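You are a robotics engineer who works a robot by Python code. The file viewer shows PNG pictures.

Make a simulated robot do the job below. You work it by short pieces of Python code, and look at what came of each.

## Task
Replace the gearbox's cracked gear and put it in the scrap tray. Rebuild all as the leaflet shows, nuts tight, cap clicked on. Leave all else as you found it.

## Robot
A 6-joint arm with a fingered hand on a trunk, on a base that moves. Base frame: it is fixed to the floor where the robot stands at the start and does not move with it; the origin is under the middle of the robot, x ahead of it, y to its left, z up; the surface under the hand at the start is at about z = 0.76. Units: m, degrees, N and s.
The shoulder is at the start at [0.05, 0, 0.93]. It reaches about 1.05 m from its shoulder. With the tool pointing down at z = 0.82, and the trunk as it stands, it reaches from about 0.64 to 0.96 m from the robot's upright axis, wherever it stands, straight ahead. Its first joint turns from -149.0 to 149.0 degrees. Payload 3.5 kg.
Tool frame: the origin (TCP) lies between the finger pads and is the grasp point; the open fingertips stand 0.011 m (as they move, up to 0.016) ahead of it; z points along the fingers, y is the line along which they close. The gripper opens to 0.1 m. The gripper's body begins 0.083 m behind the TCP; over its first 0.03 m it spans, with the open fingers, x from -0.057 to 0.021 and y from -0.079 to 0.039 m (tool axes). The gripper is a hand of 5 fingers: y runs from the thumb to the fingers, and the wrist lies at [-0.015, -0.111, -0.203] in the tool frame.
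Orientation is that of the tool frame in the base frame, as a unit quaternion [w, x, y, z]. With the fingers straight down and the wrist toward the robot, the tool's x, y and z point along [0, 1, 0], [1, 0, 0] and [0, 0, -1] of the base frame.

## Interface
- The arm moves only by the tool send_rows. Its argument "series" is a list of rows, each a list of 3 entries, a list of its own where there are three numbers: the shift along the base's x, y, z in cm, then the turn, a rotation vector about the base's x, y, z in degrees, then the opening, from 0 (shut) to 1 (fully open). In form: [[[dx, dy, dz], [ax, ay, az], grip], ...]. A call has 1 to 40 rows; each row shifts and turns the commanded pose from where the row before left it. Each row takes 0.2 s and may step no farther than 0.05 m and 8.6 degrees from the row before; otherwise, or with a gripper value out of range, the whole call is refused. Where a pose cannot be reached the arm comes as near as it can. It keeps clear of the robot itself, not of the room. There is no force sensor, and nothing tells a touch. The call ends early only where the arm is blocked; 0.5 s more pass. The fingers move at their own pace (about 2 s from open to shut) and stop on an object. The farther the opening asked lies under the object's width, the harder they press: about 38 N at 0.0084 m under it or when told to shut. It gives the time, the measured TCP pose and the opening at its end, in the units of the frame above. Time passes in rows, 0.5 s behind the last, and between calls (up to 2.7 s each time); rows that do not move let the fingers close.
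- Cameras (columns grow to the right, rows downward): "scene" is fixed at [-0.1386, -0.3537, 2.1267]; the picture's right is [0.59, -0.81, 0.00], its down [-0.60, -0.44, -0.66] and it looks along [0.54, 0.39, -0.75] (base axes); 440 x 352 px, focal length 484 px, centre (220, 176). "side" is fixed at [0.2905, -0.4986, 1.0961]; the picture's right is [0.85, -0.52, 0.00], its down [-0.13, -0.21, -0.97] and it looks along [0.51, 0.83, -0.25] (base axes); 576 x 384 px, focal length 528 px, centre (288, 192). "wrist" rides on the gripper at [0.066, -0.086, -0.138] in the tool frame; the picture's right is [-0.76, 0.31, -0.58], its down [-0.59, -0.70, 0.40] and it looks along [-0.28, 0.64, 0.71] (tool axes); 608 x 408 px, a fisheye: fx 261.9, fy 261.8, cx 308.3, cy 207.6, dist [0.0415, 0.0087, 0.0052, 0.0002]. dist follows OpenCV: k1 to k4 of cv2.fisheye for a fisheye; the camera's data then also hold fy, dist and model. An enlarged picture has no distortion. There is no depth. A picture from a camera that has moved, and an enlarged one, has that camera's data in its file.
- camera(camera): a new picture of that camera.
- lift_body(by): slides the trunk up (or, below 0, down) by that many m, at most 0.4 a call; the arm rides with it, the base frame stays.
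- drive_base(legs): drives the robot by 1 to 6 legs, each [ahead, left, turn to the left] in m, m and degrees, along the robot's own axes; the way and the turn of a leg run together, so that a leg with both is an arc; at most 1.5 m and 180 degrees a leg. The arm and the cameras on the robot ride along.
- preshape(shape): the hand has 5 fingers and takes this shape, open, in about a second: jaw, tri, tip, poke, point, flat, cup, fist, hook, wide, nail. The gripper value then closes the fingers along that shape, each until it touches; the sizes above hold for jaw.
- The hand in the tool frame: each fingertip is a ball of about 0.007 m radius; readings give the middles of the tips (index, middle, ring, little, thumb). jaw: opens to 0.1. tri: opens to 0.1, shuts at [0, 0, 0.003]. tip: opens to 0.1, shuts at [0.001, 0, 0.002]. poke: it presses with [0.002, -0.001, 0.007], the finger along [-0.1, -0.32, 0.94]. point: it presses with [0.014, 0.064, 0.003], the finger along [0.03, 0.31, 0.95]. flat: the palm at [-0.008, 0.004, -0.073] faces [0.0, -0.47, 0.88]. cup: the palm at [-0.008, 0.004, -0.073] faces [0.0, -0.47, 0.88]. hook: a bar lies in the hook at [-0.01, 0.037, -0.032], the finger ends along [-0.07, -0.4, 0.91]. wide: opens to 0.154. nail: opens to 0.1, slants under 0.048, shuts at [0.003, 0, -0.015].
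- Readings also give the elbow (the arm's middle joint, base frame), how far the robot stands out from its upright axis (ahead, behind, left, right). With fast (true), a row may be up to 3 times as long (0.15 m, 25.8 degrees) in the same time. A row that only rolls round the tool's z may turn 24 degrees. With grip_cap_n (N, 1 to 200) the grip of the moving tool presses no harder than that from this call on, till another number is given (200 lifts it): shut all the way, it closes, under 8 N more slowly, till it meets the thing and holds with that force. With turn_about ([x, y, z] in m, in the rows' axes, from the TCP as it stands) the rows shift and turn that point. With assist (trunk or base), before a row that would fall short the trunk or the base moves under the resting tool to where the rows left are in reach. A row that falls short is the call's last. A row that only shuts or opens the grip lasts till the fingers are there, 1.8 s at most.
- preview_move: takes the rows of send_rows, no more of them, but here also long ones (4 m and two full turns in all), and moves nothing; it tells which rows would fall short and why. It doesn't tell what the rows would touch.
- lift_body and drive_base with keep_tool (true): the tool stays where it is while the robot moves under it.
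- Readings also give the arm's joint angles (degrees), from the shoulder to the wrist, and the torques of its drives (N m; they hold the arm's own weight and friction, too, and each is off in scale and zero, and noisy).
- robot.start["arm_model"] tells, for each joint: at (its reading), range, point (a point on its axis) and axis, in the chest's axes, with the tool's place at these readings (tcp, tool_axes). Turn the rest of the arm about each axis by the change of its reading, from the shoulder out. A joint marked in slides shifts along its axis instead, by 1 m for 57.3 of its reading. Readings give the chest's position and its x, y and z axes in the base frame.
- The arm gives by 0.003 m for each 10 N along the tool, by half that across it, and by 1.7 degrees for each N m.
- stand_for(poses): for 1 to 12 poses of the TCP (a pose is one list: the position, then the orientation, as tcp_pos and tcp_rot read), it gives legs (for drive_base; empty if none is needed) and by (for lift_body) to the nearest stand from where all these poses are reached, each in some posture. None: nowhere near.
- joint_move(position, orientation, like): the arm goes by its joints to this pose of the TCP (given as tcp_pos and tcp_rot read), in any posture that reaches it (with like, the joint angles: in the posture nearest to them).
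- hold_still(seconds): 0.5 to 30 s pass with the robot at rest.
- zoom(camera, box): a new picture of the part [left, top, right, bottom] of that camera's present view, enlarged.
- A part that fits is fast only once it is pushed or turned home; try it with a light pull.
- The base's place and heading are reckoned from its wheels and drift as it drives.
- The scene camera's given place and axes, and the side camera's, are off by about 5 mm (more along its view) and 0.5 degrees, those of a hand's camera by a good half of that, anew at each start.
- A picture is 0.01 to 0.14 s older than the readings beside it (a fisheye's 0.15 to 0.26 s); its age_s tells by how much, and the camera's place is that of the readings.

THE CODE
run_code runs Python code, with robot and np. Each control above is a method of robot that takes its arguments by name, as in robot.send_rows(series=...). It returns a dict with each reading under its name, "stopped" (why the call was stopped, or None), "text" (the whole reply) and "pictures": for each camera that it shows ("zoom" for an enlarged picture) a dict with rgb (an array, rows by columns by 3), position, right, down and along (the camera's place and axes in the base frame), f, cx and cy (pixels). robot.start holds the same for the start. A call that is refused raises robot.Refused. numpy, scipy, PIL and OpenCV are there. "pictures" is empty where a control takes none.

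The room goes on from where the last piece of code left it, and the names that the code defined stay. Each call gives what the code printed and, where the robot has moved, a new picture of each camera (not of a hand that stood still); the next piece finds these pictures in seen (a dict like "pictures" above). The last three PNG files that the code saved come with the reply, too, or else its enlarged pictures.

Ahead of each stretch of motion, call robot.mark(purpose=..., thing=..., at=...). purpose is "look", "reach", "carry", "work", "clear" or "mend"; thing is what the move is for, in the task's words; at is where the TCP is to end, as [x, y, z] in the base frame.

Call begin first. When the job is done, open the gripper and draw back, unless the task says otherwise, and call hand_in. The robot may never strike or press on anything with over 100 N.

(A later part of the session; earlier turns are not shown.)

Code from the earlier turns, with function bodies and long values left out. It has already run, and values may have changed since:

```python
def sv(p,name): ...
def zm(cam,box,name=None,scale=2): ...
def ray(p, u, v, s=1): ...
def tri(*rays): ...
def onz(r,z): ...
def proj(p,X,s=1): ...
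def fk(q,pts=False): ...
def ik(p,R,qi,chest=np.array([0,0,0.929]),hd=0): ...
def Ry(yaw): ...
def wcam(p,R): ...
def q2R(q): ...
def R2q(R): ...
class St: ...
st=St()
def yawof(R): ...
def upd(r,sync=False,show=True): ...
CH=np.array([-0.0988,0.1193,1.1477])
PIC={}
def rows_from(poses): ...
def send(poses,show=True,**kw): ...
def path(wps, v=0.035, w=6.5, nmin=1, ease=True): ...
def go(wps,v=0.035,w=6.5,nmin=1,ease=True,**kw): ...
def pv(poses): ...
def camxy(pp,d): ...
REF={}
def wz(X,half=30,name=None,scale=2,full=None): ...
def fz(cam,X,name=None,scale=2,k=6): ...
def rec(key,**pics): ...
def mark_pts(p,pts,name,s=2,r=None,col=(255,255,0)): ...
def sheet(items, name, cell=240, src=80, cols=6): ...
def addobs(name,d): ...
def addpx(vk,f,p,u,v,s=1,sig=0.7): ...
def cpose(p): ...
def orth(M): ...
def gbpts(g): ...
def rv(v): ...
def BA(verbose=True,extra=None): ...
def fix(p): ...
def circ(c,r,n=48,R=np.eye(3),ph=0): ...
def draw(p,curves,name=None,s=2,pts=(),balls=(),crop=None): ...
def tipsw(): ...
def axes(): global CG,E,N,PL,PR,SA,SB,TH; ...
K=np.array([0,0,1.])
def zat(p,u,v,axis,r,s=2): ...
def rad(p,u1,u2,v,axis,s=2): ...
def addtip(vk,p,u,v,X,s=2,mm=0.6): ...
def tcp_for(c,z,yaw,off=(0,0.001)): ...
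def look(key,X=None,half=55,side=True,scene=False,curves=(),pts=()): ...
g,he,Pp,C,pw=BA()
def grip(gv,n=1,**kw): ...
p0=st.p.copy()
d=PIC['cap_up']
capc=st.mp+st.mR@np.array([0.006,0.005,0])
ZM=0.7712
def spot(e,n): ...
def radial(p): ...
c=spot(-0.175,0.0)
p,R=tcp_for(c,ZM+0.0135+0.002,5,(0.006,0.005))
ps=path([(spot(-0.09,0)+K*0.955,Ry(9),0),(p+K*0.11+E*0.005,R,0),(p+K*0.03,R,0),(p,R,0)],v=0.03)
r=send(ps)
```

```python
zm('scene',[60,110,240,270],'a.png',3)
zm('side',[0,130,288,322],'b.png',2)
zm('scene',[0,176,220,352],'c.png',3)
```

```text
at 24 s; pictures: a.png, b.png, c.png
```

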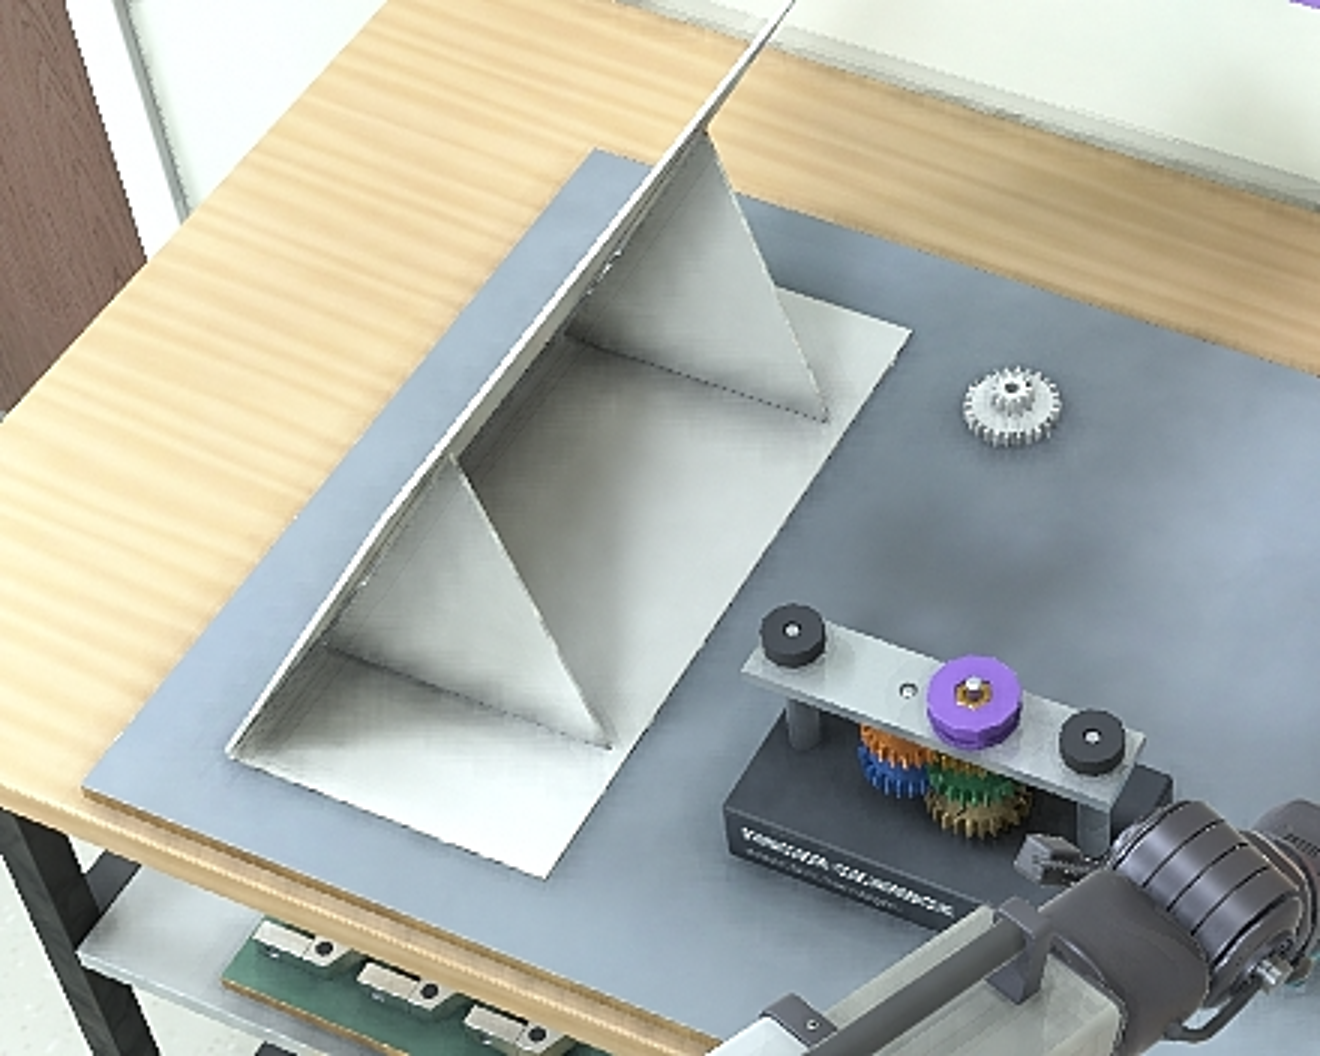

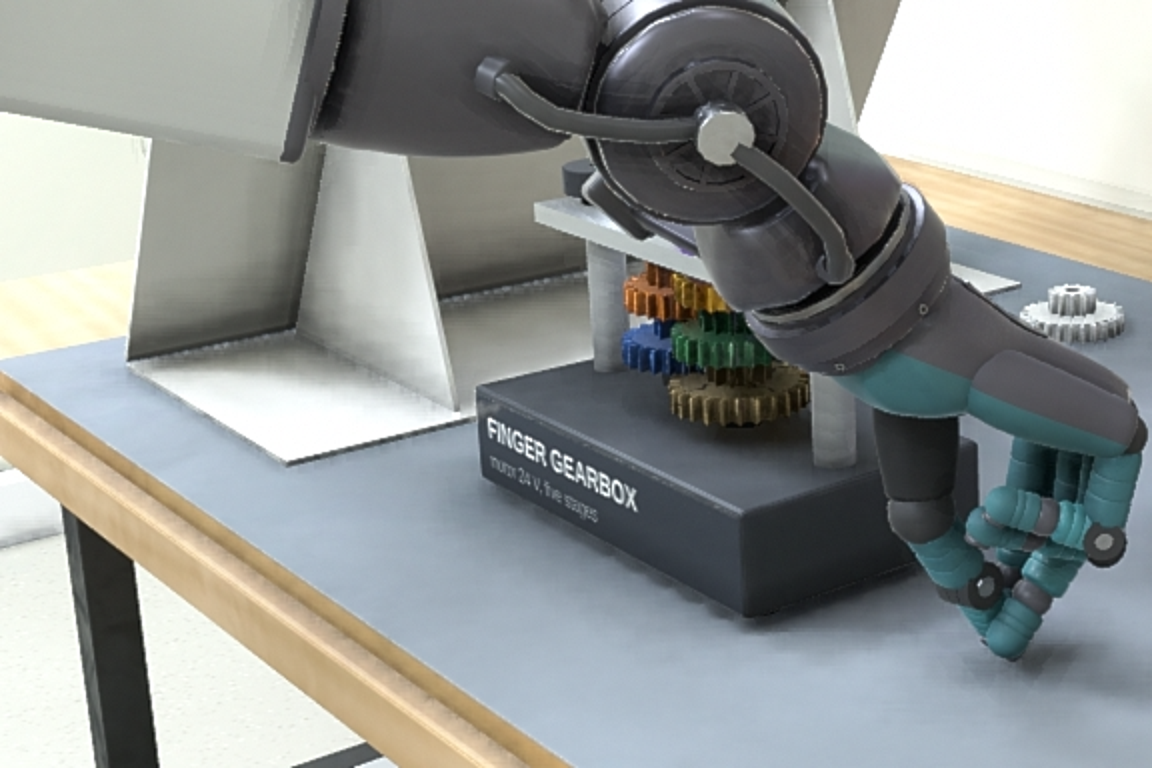

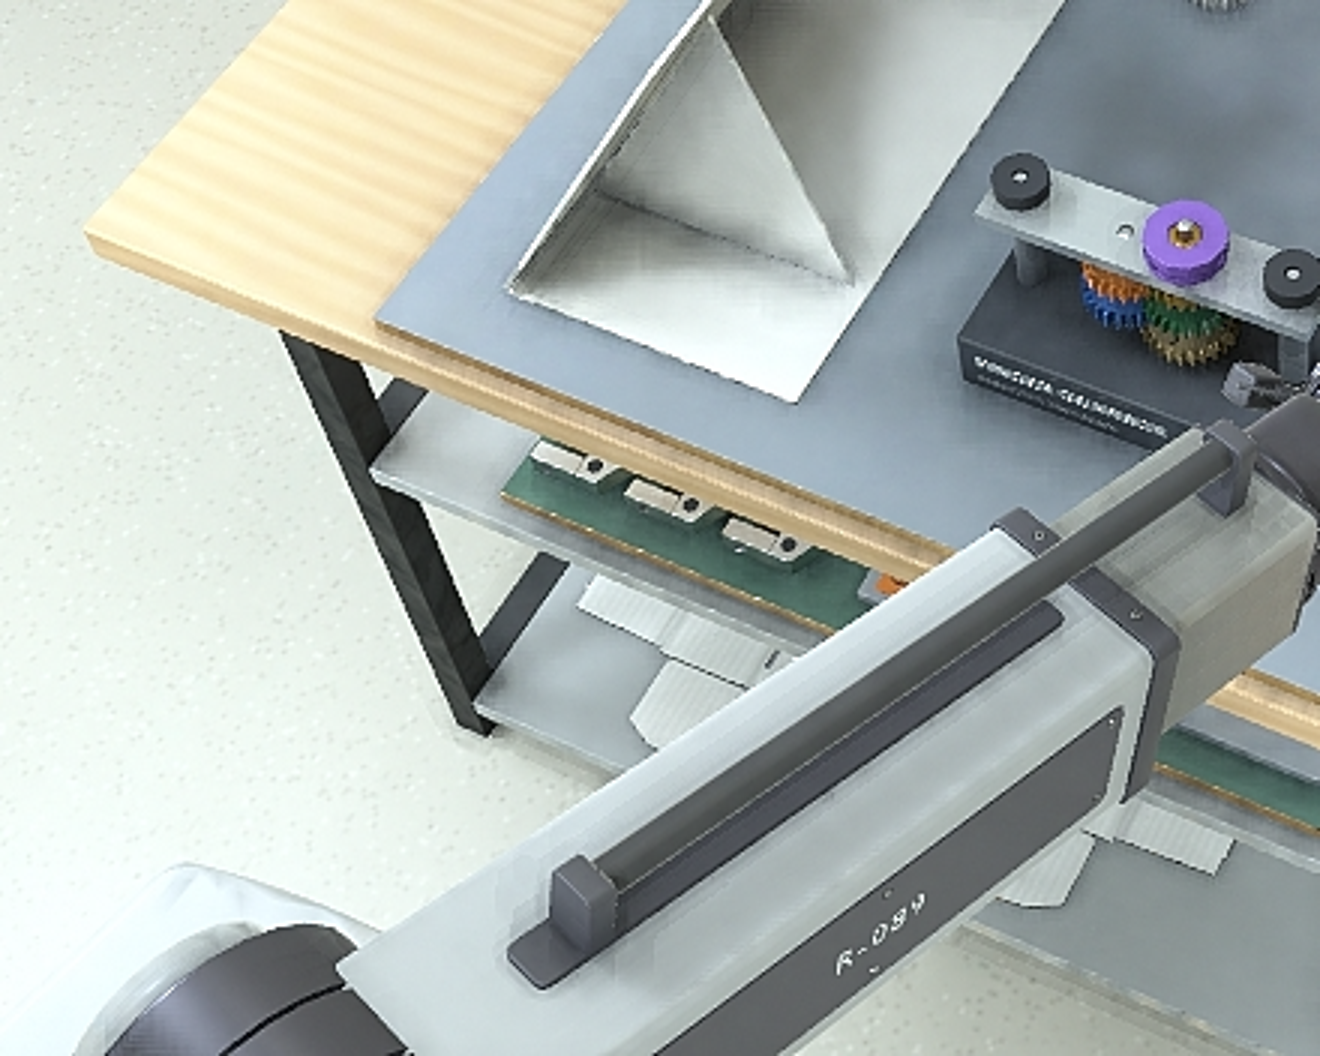

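```python
p,R=tcp_for(SB,0.975,TH)
robot.mark(purpose='reach',thing='pulley',at=[SB[0],SB[1],0.902])
r=go([(st.p+K*0.13+E*0.01,Ry(7),0.3),(spot(-0.09,0)+K*0.975,Ry(10),0.55),(p,R,0.66)],v=0.04)
zm('wrist',[0,0,340,340],'a.png',2)
```

```text
t 26.7 stopped None tcp [0.569  0.2567 0.9756] yaw 12.8 z [-0.0025 -0.0031 -1.    ] w 0.0584 | err mm [ 0.1 -1.   0.6] rot [-0.18  0.14  0.01] 
   tq [1.41, 13.25, 1.14, 0.15, 0.17, 0.96, 0.0] q [-11.1, 93.3, 0.0, 2.5, 1.1, -56.5, -2.0]
at 27 s; pictures: scene, wrist, side, a.png
```

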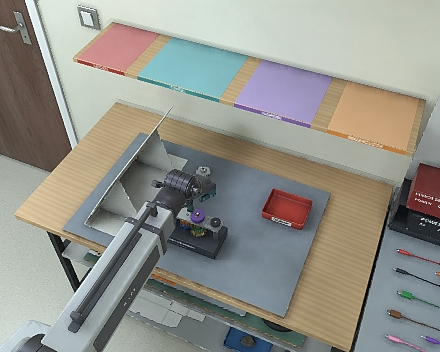

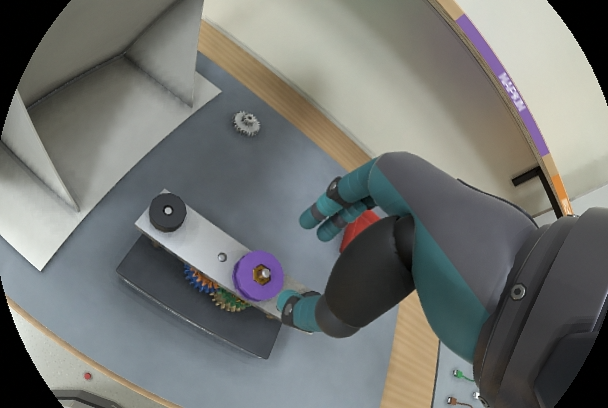

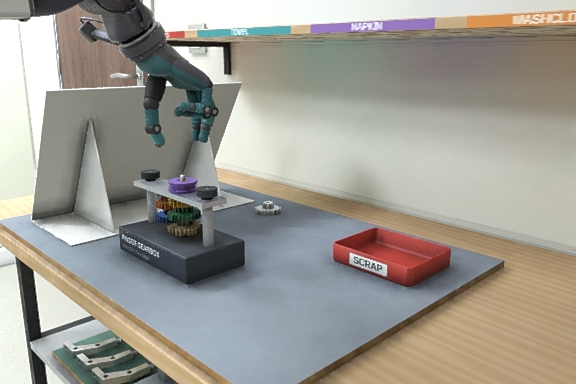

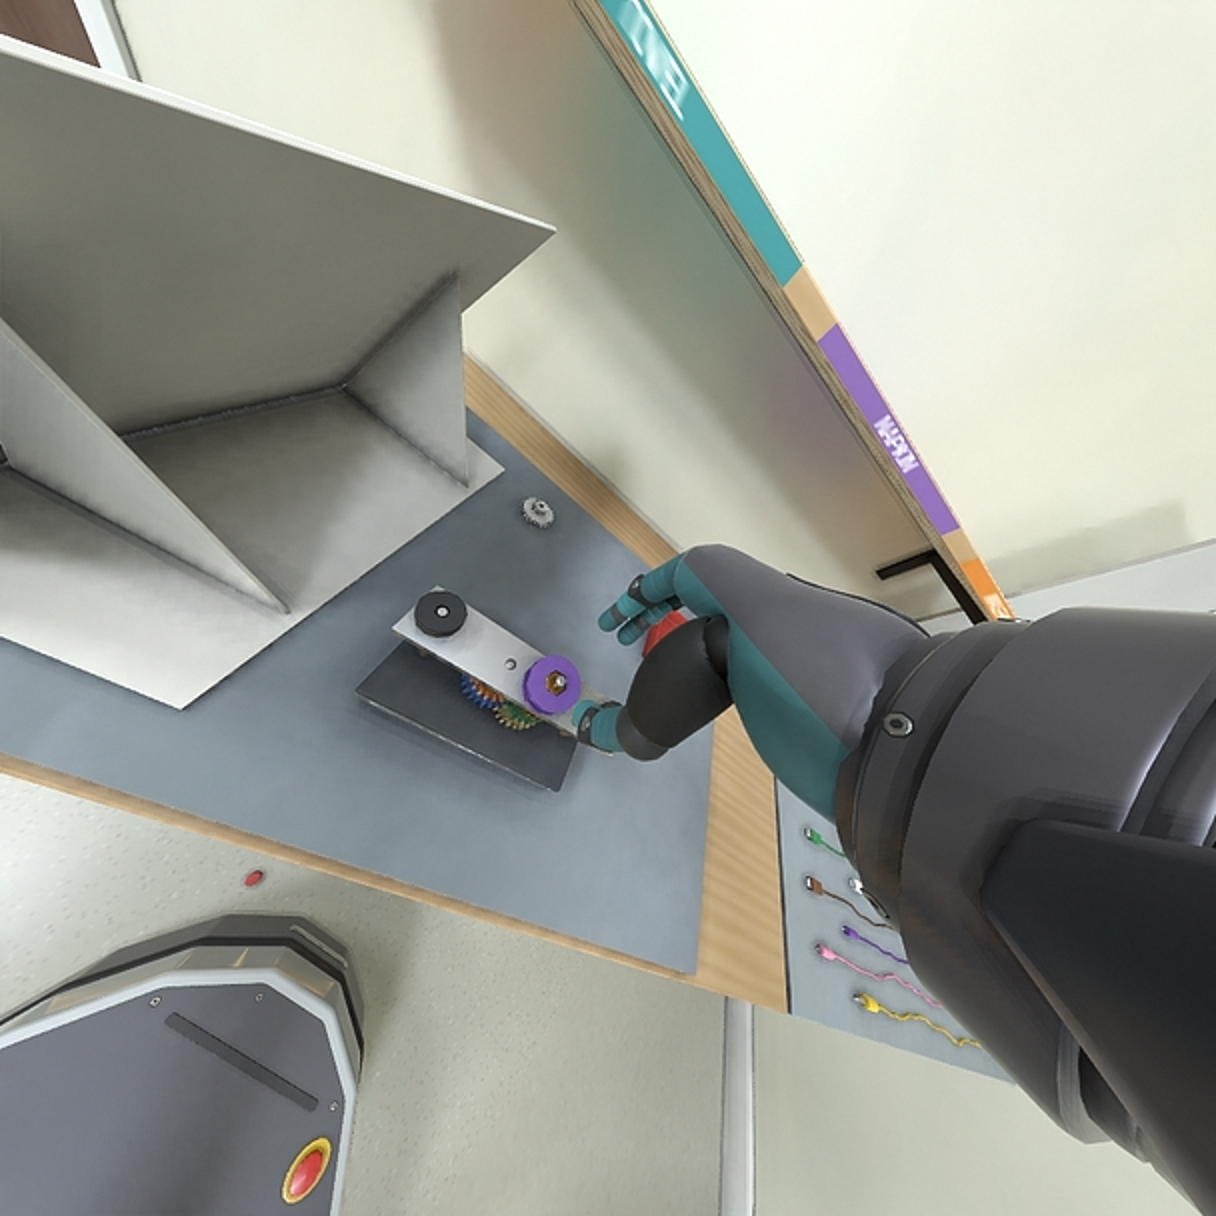

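```python
fw=seen['wrist']; 
t=zm('wrist',[68,356,108,396],'a.png',1)
def redc(p):
    a=p['rgb'].astype(int);m=(a[...,0]-a[...,1]>50)&(a[...,0]-a[...,2]>50);ys,xs=np.nonzero(m);return xs.mean(),ys.mean(),m.sum()
u=redc(t);print(u);CAPF=onz(ray(fix(t),u[0],u[1]),0.008);print(CAPF,(CAPF-CG)@E,(CAPF-CG)@N)
print(proj(fix(REF['scene']),CAPF))
fz('scene',CAPF,'b.png',k=3)
for n,u in [('table edge',(0,762)),('table edge',(780,1010))]:
    pass
for lift in(-0.42,-0.35,-0.28):
  for r_ in(0.5,0.55,0.6,0.7,0.8):
    print(lift,r_,ik([r_,0,0.012],Ry(0),np.array([0,60,0,5,0,-25,0.]),np.array([0,0,0.929+lift])))
```

```text
(np.float64(328.84906851910324), np.float64(278.3861698768551), np.int64(3167))
[0.2024 0.3053 0.008 ] 0.10927723773522449 -0.3480199216428031
[141.1897 397.0224]
-0.42 0.5 (array([  3.8053,  53.2931,   0.    ,   0.    ,   9.8283, -26.2391,
       -12.674 ]), np.float64(0.2134810719202128))
-0.42 0.55 (array([  2.1814,  52.8971,   0.    ,   0.422 ,   4.734 , -15.9322,
        -6.3031]), np.float64(4.938542847669624e-13))
-0.42 0.6 (array([  1.9323,  56.1712,   0.    ,   2.7537,   3.4968, -19.1834,
        -4.8544]), np.float64(1.1519976544408545e-14))
-0.42 0.7 (array([  1.5727,  61.3779,   0.    ,   7.6543,   2.2598, -24.3685,
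        -3.3232]), np.float64(1.8124008927356245e-14))
-0.42 0.8 (array([  1.3257,  65.2876,   0.    ,  12.7744,   1.6548, -28.2684,
        -2.5251]), np.float64(5.308288445311387e-10))
-0.35 0.5 (array([  2.5077,  42.9453,   0.    ,   0.9909,  14.1477,  -6.1203,
       -16.0806]), np.float64(1.701555341868673e-11))
-0.35 0.55 (array([ 2.1847, 46.8838,  0.    ,  3.0118,  7.541 , -9.952 , -9.1813]), np.float64(7.0180387347649614e-15))
-0.35 0.6 (array([  1.9352,  50.3198,   0.    ,   5.1592,   4.9865, -13.3479,
        -6.4059]), np.float64(3.119374000606384e-09))
-0.35 0.7 (array([  1.5752,  55.9568,   0.    ,   9.7447,   2.8751, -18.9529,
        -3.9857]), np.float64(1.7594256325579708e-10))
-0.35 0.8 (array([  1.3278,  60.3266,   0.    ,  14.6115,   1.9835, -23.3099,
        -2.8906]), np.float64(5.358173903343493e-13))
-0.28 0.5 (array([  2.512 ,  38.    ,   0.    ,   4.0487,  55.3783,  -1.815 ,
       -57.3816]), np.float64(0.0006883346300587582))
-0.28 0.55 (array([  2.188 ,  41.8569,   0.    ,   5.8838,  15.0575,  -5.0126,
       -16.7574]), np.float64(7.507767151728254e-10))
-0.28 0.6 (array([ 1.9382, 45.3152,  0.    ,  7.8572,  7.929 , -8.3737, -9.4011]), np.float64(7.354860554967083e-13))
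-0.28 0.7 (array([  1.5776,  51.1495,   0.    ,  12.1319,   3.825 , -14.1538,
        -4.9771]), np.float64(2.7854557564789344e-13))
-0.28 0.8 (array([  1.3299,  55.8107,   0.    ,  16.7368,   2.4394, -18.7975,
        -3.3798]), np.float64(3.6518028225290785e-12))
at 27 s; pictures: a.png, b.png
```

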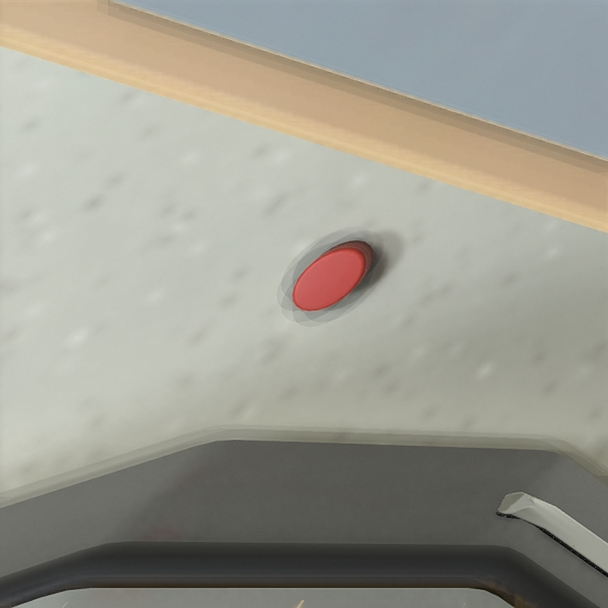

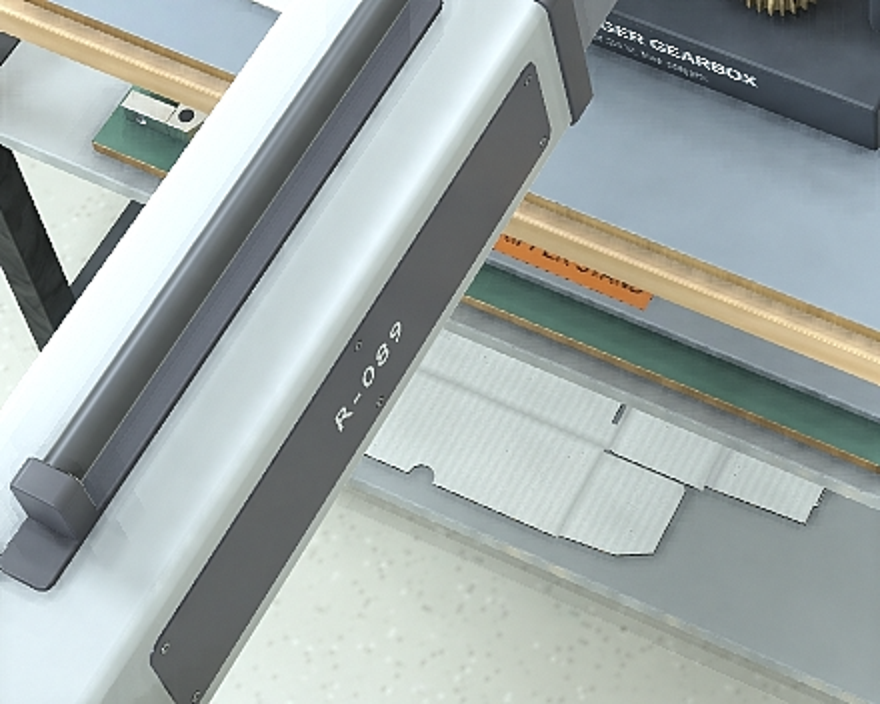

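```python
for key,u in[('p3',(250,343)),('cap_g',(325,322)),('p2',(272,261))]:
    d=PIC[key];th=d['cp']+[-0.0002,-0.0011,0]+d['cR']@(d['tips'][4]+[0,-0.004,0])
    o,dd=ray(fix(d['s']),*u,1.5);t=((th-o)[:2]@dd[:2])/(dd[:2]@dd[:2]);print(key,'nail below tcp',d['cp'][2]-(o+t*dd)[2])
st.p=st.p+[-0.0002,-0.0011,0]
p,R=tcp_for(SB,0.9075,TH,(0,0.0006))
r=go([(p+K*0.03,R,0.62),(p,R,0.56)],v=0.018)
print(r['fingertips'])
look('pul0',SB+K*0.905,55,curves=[circ(SB+K*0.9151,0.003),circ(SB+K*0.9062,0.0229),circ(SA+K*g[2],0.0043)])
```

```text
p3 nail below tcp 0.013378867446791842
cap_g nail below tcp 0.013235092724544484
p2 nail below tcp 0.011736187110459428
t 28.3 stopped None tcp [0.5689 0.2585 0.9087] yaw 12.8 z [-0.0041 -0.0019 -1.    ] w 0.0575 | err mm [-0.4  0.7  1.2] rot [-0.11  0.23  0.01] 
   tq [0.91, 13.47, 1.56, -3.5, 0.09, 1.01, 0.05] q [-11.2, 86.0, 0.0, 2.5, 1.2, -49.3, -2.1]
[[0.009, 0.0347, 0.0035], [-0.0096, 0.0357, 0.0047], [-0.0242, -0.0162, -0.0408], [-0.0336, -0.0167, -0.0493], [-0.0004, -0.0359, 0.0033]]
at 28 s; pictures: scene, wrist, side, a.png, b.png
```

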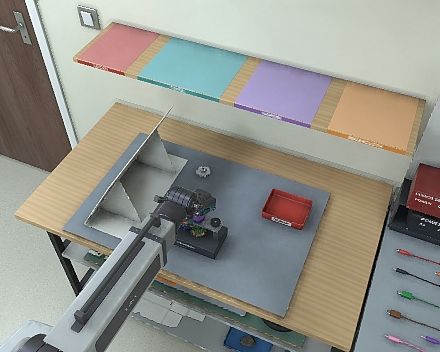

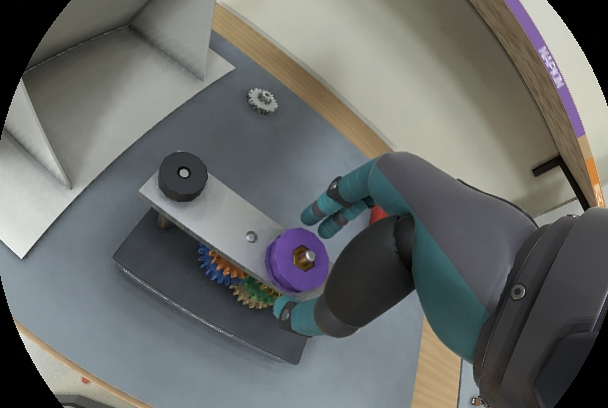

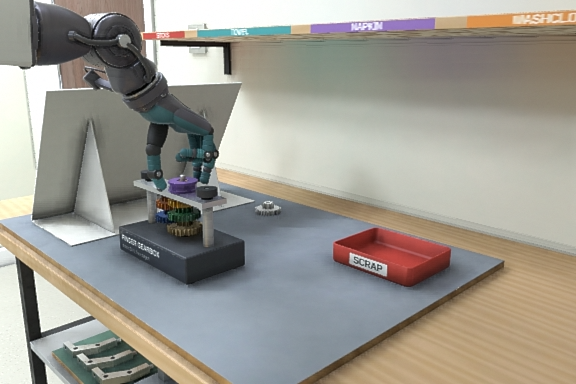

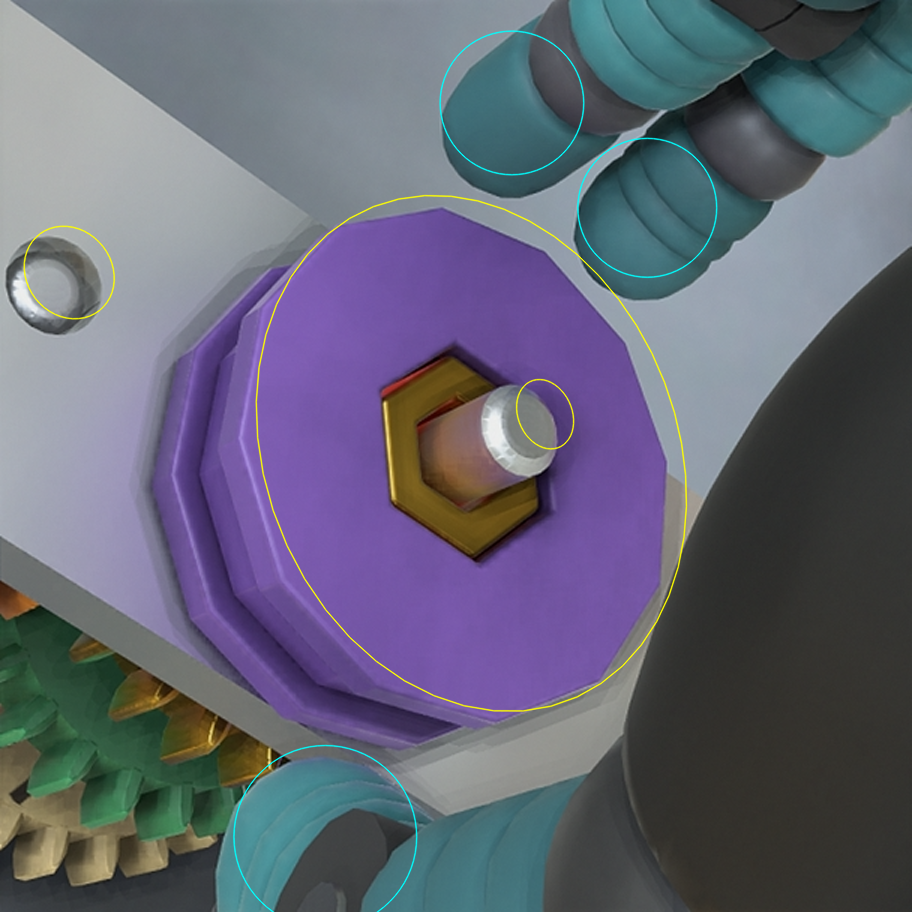

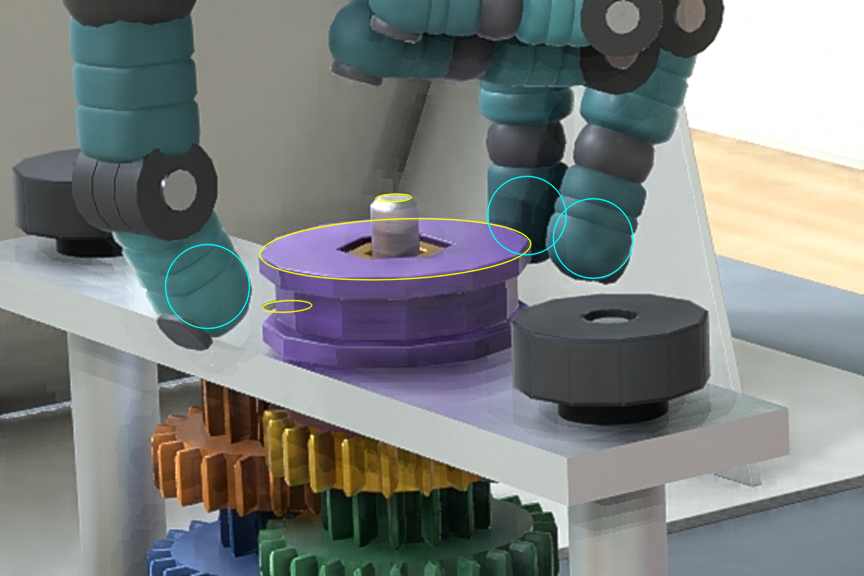

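```python
ks=[k for k in PIC if 'w' in PIC[k]]
A=[];B=[]
for k in ks:
    d=PIC[k];o,M=cpose(d['w']);A.append(d['R'].T@(o-d['tcp']));B.append(d['R'].T@orth(M))
print(np.array(A));CAMP=np.mean(A,0);CAMR=orth(np.mean(B,0))
for k in ['p1','p2','p3','cap_g','cap_up','cap_dn']: PIC[k]['cp']=PIC[k]['cp']+[-0.0002,-0.0011,0]
def wc(p,cp,cR):
    p=dict(p);p['position']=cp+cR@CAMP;p['right'],p['down'],p['along']=(cR@CAMR).T;p.pop('fixed',None);return p
for k,u,z,s in [('p1',(589,373),g[2],2),('p2',(328,436),g[2],1.5),('cap_up',(52,340),g[2],1.5),('pul0',(54,285),g[2],1.5)]:
    d=PIC[k];w=d.get('w',d.get('a'))
    print(k,'reading',(onz(ray(fix(w),*u,s),z)-SA)[:2]*1000,'cmd',(onz(ray(fix(wc(w,d['cp'],d['cR'])),*u,s),z)-SA)[:2]*1000)
for k,u,z,s in [('cap_up',(444,463),0.9151,1.5),('pul0',(524,427),0.9151,1.5),('p2',(613,511),0.9217,1.5),('p3',(533,427),0.9217,1.5)]:
    d=PIC[k];w=d['w']
    print(k,'reading',(onz(ray(fix(w),*u,s),z)-SB)[:2]*1000,'cmd',(onz(ray(fix(wc(w,d['cp'],d['cR'])),*u,s),z)-SB)[:2]*1000)
```

```text
[[ 0.0669 -0.0856 -0.1375]
 [ 0.0653 -0.0865 -0.1375]
 [ 0.0672 -0.0866 -0.1379]
 [ 0.0648 -0.0873 -0.1387]
 [ 0.0666 -0.0856 -0.1401]
 [ 0.0659 -0.0877 -0.1365]]
p1 reading [-0.034  -0.2357] cmd [-0.6281 -1.4468]
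p2 reading [0.508  0.2151] cmd [ 1.068  -1.1434]
cap_up reading [ 0.1449 -0.9774] cmd [1.2804 0.4034]
pul0 reading [-2.0288  0.1517] cmd [-0.4176  0.0125]
cap_up reading [ 0.1538 -0.8935] cmd [1.1512 0.3254]
pul0 reading [-2.5723  0.8727] cmd [-1.1114  0.5817]
p2 reading [0.0483 0.1089] cmd [ 0.5256 -1.4745]
p3 reading [-0.2972 -0.0881] cmd [-1.341   1.0613]
at 28 s; pictures: none, as the robot has not moved
```

```python
r=grip(0.395,grip_cap_n=15); print(r['fingertips'])
rec('pul_g',w=wz(SB+K*0.905,55),s=fz('side',SB+K*0.905))
robot.mark(purpose='carry',thing='pulley',at=list(spot(-0.18,0)+K*0.788))
p0=st.p.copy()
r=send([(p0+K*z,st.R,st.g) for z in(0.002,0.006,0.012,0.02,0.03,0.04)]); print(r['fingertips'])
draw(PIC['pul_g']['w'],[],'c.png',s=1.2)
look('pul_up',st.p-K*0.008,55)
```

```text
t 30.0 stopped None tcp [0.5693 0.2588 0.9079] yaw 12.8 z [-0.0025 -0.0031 -1.    ] w 0.0414 | err mm [0.  1.  0.4] rot [-0.18  0.14  0.01] 
   tq [0.69, 12.78, 1.16, -5.07, 0.14, 0.32, 0.03] q [-11.2, 86.0, 0.0, 2.5, 1.2, -49.2, -2.1]
[[0.0087, 0.0275, 0.0039], [-0.0092, 0.0259, 0.0042], [-0.0244, -0.0187, -0.0482], [-0.0323, -0.0161, -0.0564], [-0.0003, -0.0291, 0.0024]]
t 31.7 stopped None tcp [0.5686 0.2591 0.9484] yaw 12.8 z [-0.0025 -0.0031 -1.    ] w 0.0361 | err mm [-0.7  1.3  0.9] rot [-0.18  0.14  0.01] 
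   tq [1.14, 12.82, 1.35, -1.38, 0.16, 1.07, 0.0] q [-11.1, 90.4, 0.0, 2.4, 1.1, -53.7, -2.1]
[[0.01, 0.0233, 0.0036], [-0.0072, 0.0237, 0.0035], [-0.0233, -0.0176, -0.048], [-0.0316, -0.0173, -0.0539], [0.0002, -0.0305, 0.0032]]
at 32 s; pictures: scene, wrist, side, c.png, a.png, b.png
```

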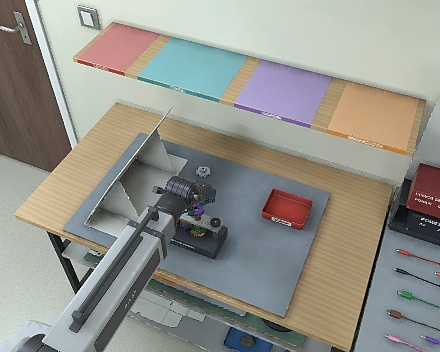

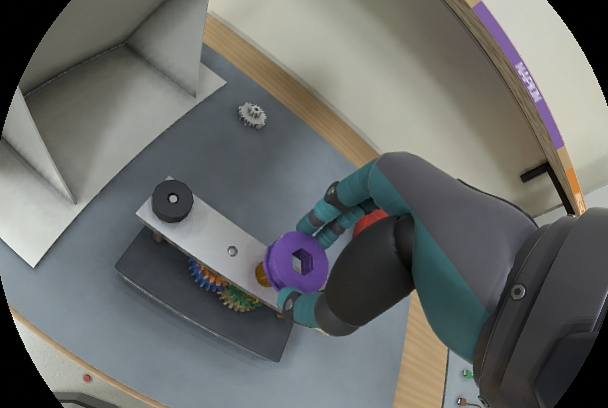

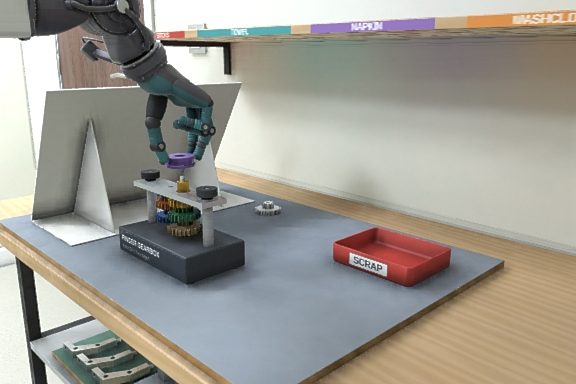

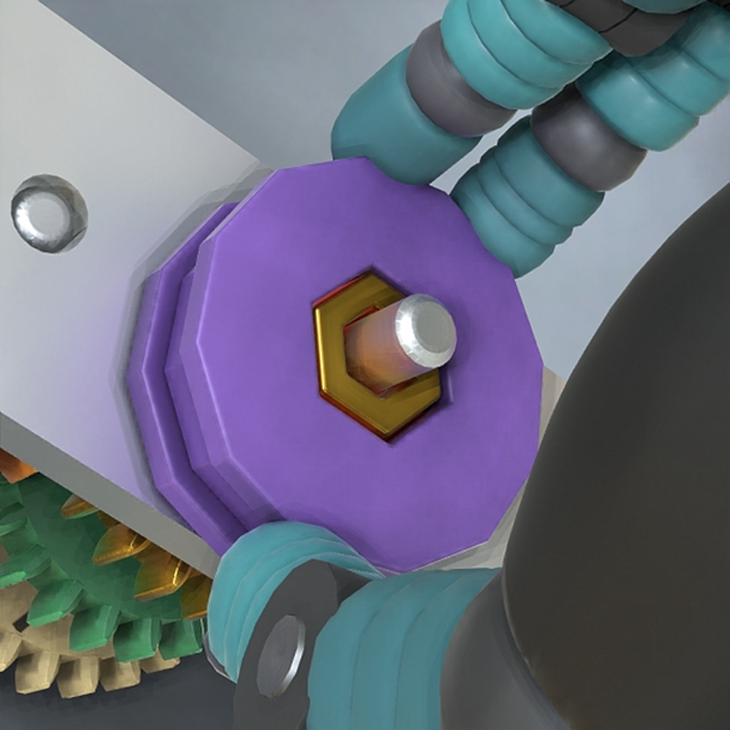

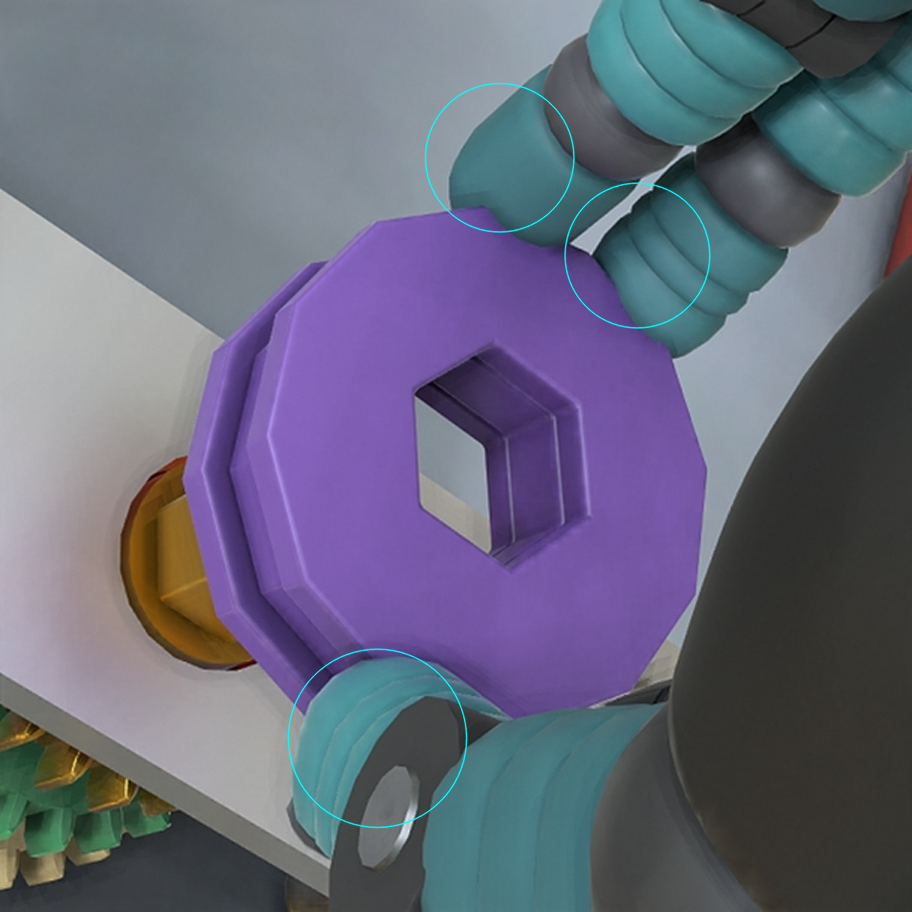

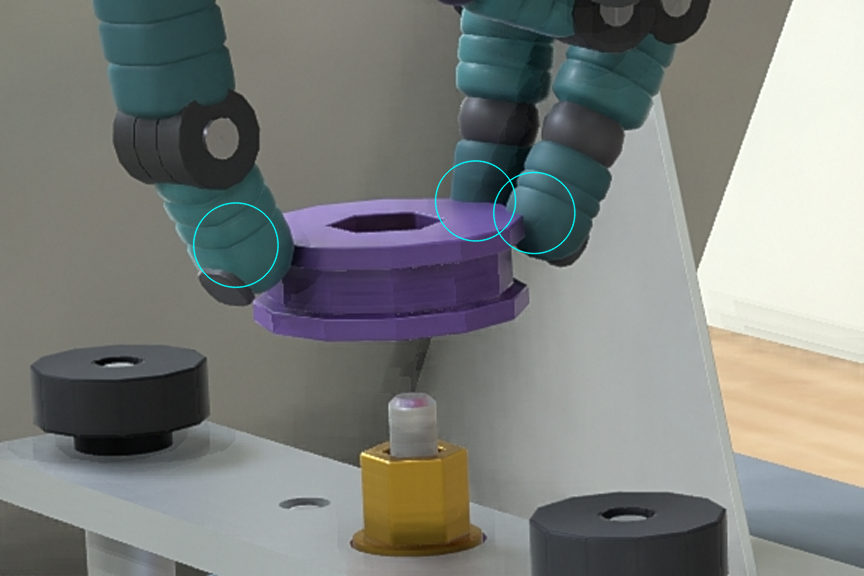

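```python
d=PIC['pul_up'];c=st.p+st.R@np.array([0,-0.0035,0])
zb=zat(d['s'],390,340,c,0.0225,1.5);print(zb,st.p[2]-zb)
dz=st.p[2]-zb
PULS=spot(-0.185,-0.005)
p,R=tcp_for(PULS,ZM+dz+0.0015,TH,(0,-0.0035))
gv=st.g
ps=path([(spot(-0.10,0)+K*0.95,R,gv),(p+K*0.11+E*0.005,R,gv),(p+K*0.02,R,gv),(p,R,gv)],v=0.03)
r=send(ps); print(r['fingertips'])
look('pul_dn',PULS+K*0.78,55,curves=[circ(PULS+K*ZM,0.0229)])
```

```text
0.9301038792262177 0.017396120773782275
t 34.6 stopped None tcp [0.6074 0.0943 0.7901] yaw 12.8 z [-0.0041 -0.0019 -1.    ] w 0.0356 | err mm [ 2.1 -0.4  0. ] rot [-0.11  0.23  0.01] 
   tq [1.02, 14.19, 1.27, -8.21, 0.25, 0.73, 0.02] q [6.3, 74.5, 0.0, 5.5, 17.5, -40.5, -29.0]
[[0.01, 0.0233, 0.0036], [-0.0072, 0.0237, 0.0035], [-0.023, -0.0177, -0.0429], [-0.0335, -0.0159, -0.0503], [0.0002, -0.0305, 0.0032]]
at 35 s; pictures: scene, wrist, side, a.png, b.png
```

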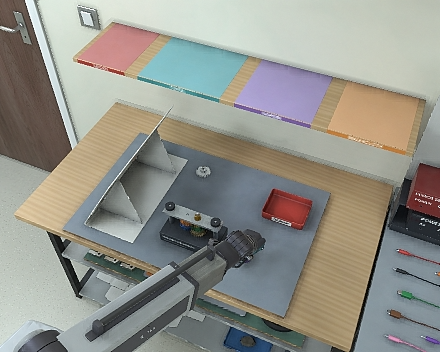

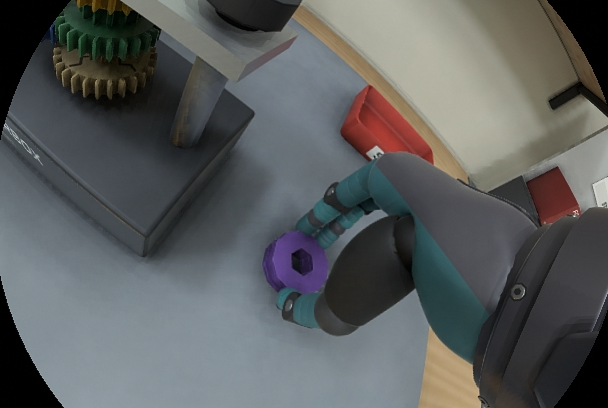

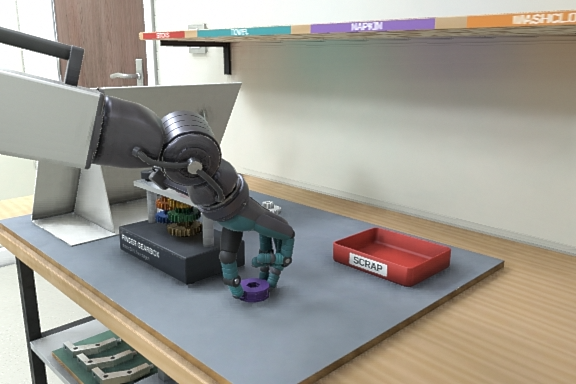

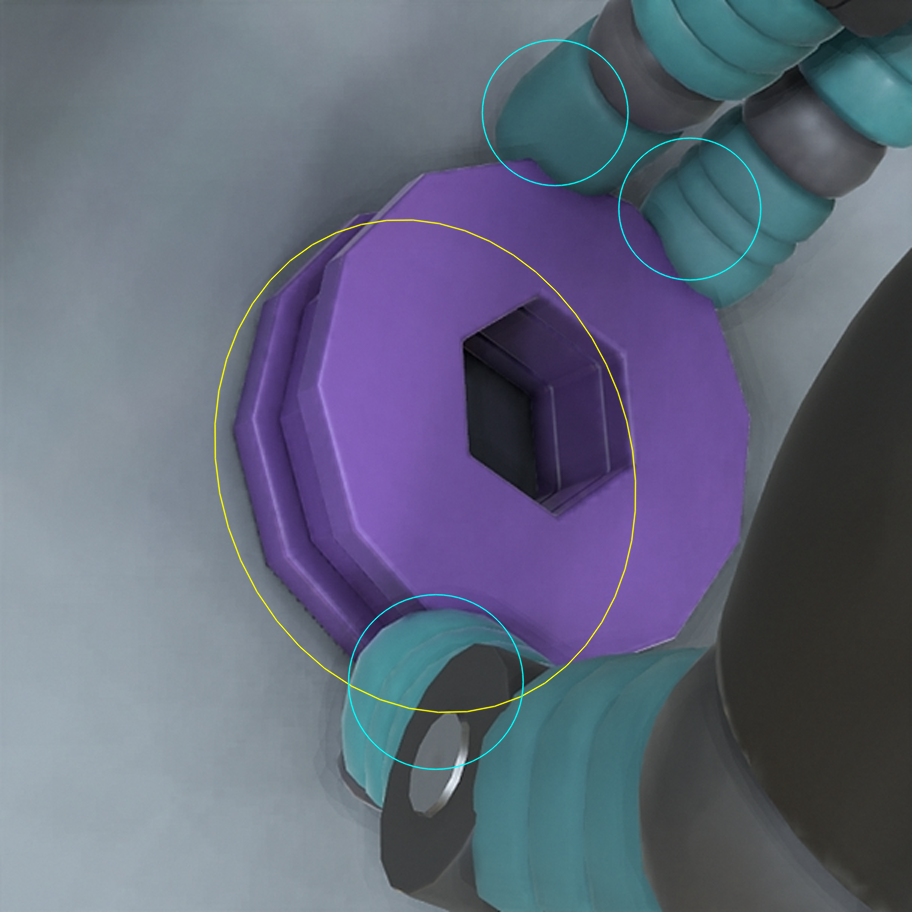

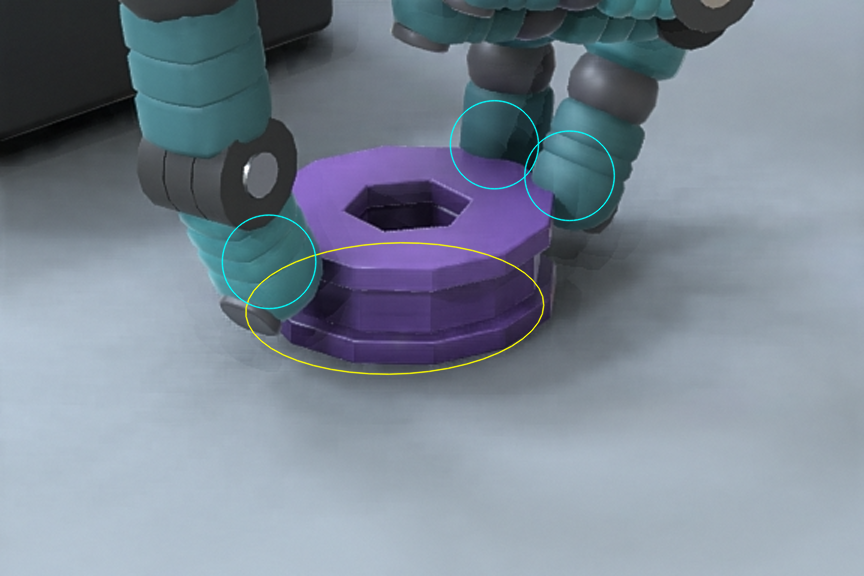

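```python
robot.mark(purpose='clear',thing='pulley',at=list(st.p+K*0.05))
r=send([(st.p-K*0.0005,st.R,0.46),(st.p-K*0.0005,st.R,0.56),(st.p-K*0.0005,st.R,0.56)])
PULP=dict(p=st.p.copy(),R=st.R.copy())
rec('pul_rel',w=wz(PULS+K*0.78,55),s=fz('side',PULS+K*0.78))
for nm,c in(('R',PR),('L',PL)):
    for sg in(1,-1):
        q=np.array([-5,86,0,2,0,-49,0.])
        for yw in range(0,171,10):
            y=radial(c)+sg*yw;p,R=tcp_for(c,0.905,y,(0,-0.002));q,e=ik(p,R,q,CH)
            if e>1e-3: break
        print(nm,'limit near',round(y),q.round())
NOFF=(0,-0.002)
p,R=tcp_for(PR,0.925,-108,NOFF)
robot.mark(purpose='reach',thing='right nut',at=list(p-K*0.02))
ps=path([(st.p+K*0.04,st.R,0.56),(st.p+K*0.14+E*0.01,Ry(0),0.52),(p+K*0.04-E*0.03,Ry(-60),0.48),(p,R,0.46)],v=0.035,w=8)
print(len(ps));pv(ps)
```

```text
t 36.3 stopped None tcp [0.6066 0.0953 0.789 ] yaw 12.8 z [-0.0041 -0.0019 -1.    ] w 0.0564 | err mm [ 1.3  0.6 -0.6] rot [-0.11  0.23  0.01] 
   tq [0.93, 13.78, 1.34, -8.05, 0.33, 0.83, 0.01] q [6.3, 74.4, 0.0, 5.5, 17.5, -40.5, -29.0]
R limit near 147 [  -2.   87.    0.   14.   23. -115. -139.]
R limit near -133 [ -14.   87.    0.   13.  -22. -115.  142.]
L limit near 160 [ -17.   87.    0.   14.   24. -115. -138.]
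L limit near -120 [ -28.   87.    0.   13.  -21. -115.  143.]
20
every row is in reach
fingertips at the last pose, as now bent (base frame): [[0.581, 0.16, 0.922], [0.565, 0.165, 0.922], [0.567, 0.219, 0.968], [0.557, 0.22, 0.975], [0.594, 0.23, 0.923]]
at 36 s; pictures: scene, wrist, side, 134_zoom.png, 135_zoom.png
```

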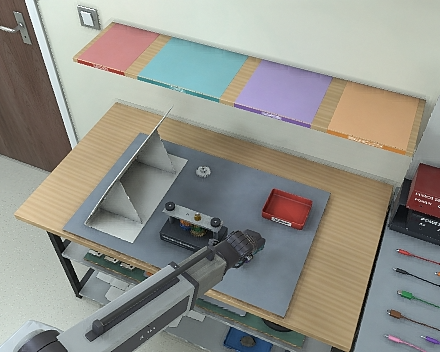

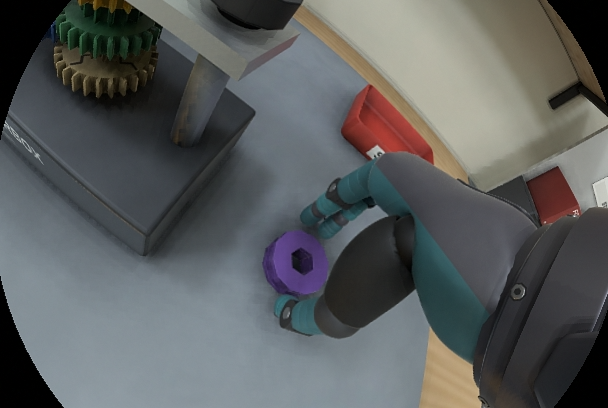

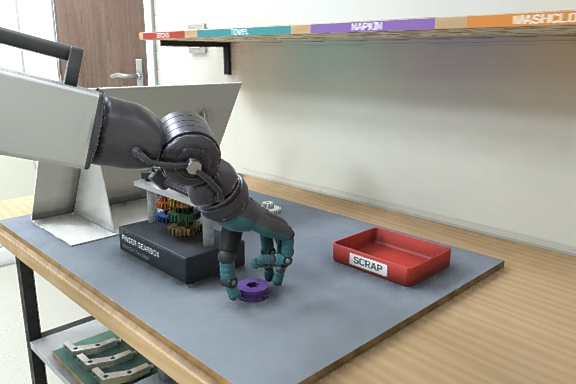

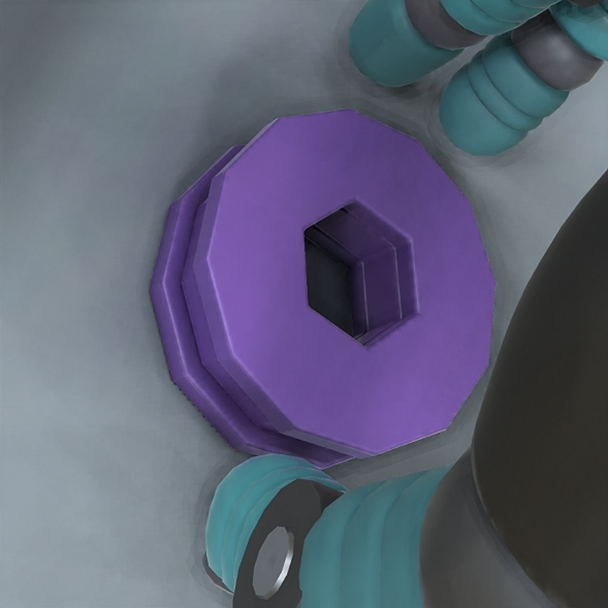

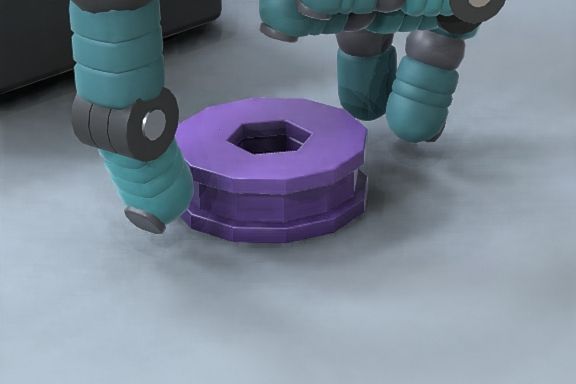

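```python
r=send(ps)
ZN=g[2]+g[7]
look('nR0',PR+K*0.91,55,curves=[circ(PR+K*ZN,0.016),circ(PR+K*ZN,0.0043),circ(SB+K*0.9151,0.003)])
```

```text
t 40.7 stopped None tcp [0.5829 0.1951 0.9265] yaw -108.2 z [-0.0023 -0.0017 -1.    ] w 0.0472 | err mm [-0.  -0.4  1.5] rot [-0.1   0.13 -0.19] 
   tq [1.32, 15.64, 1.33, -2.64, -0.47, -0.45, -0.03] q [-16.2, 88.4, 0.0, 11.4, -31.7, -108.4, 119.3]
at 41 s; pictures: scene, wrist, side, a.png, b.png
```

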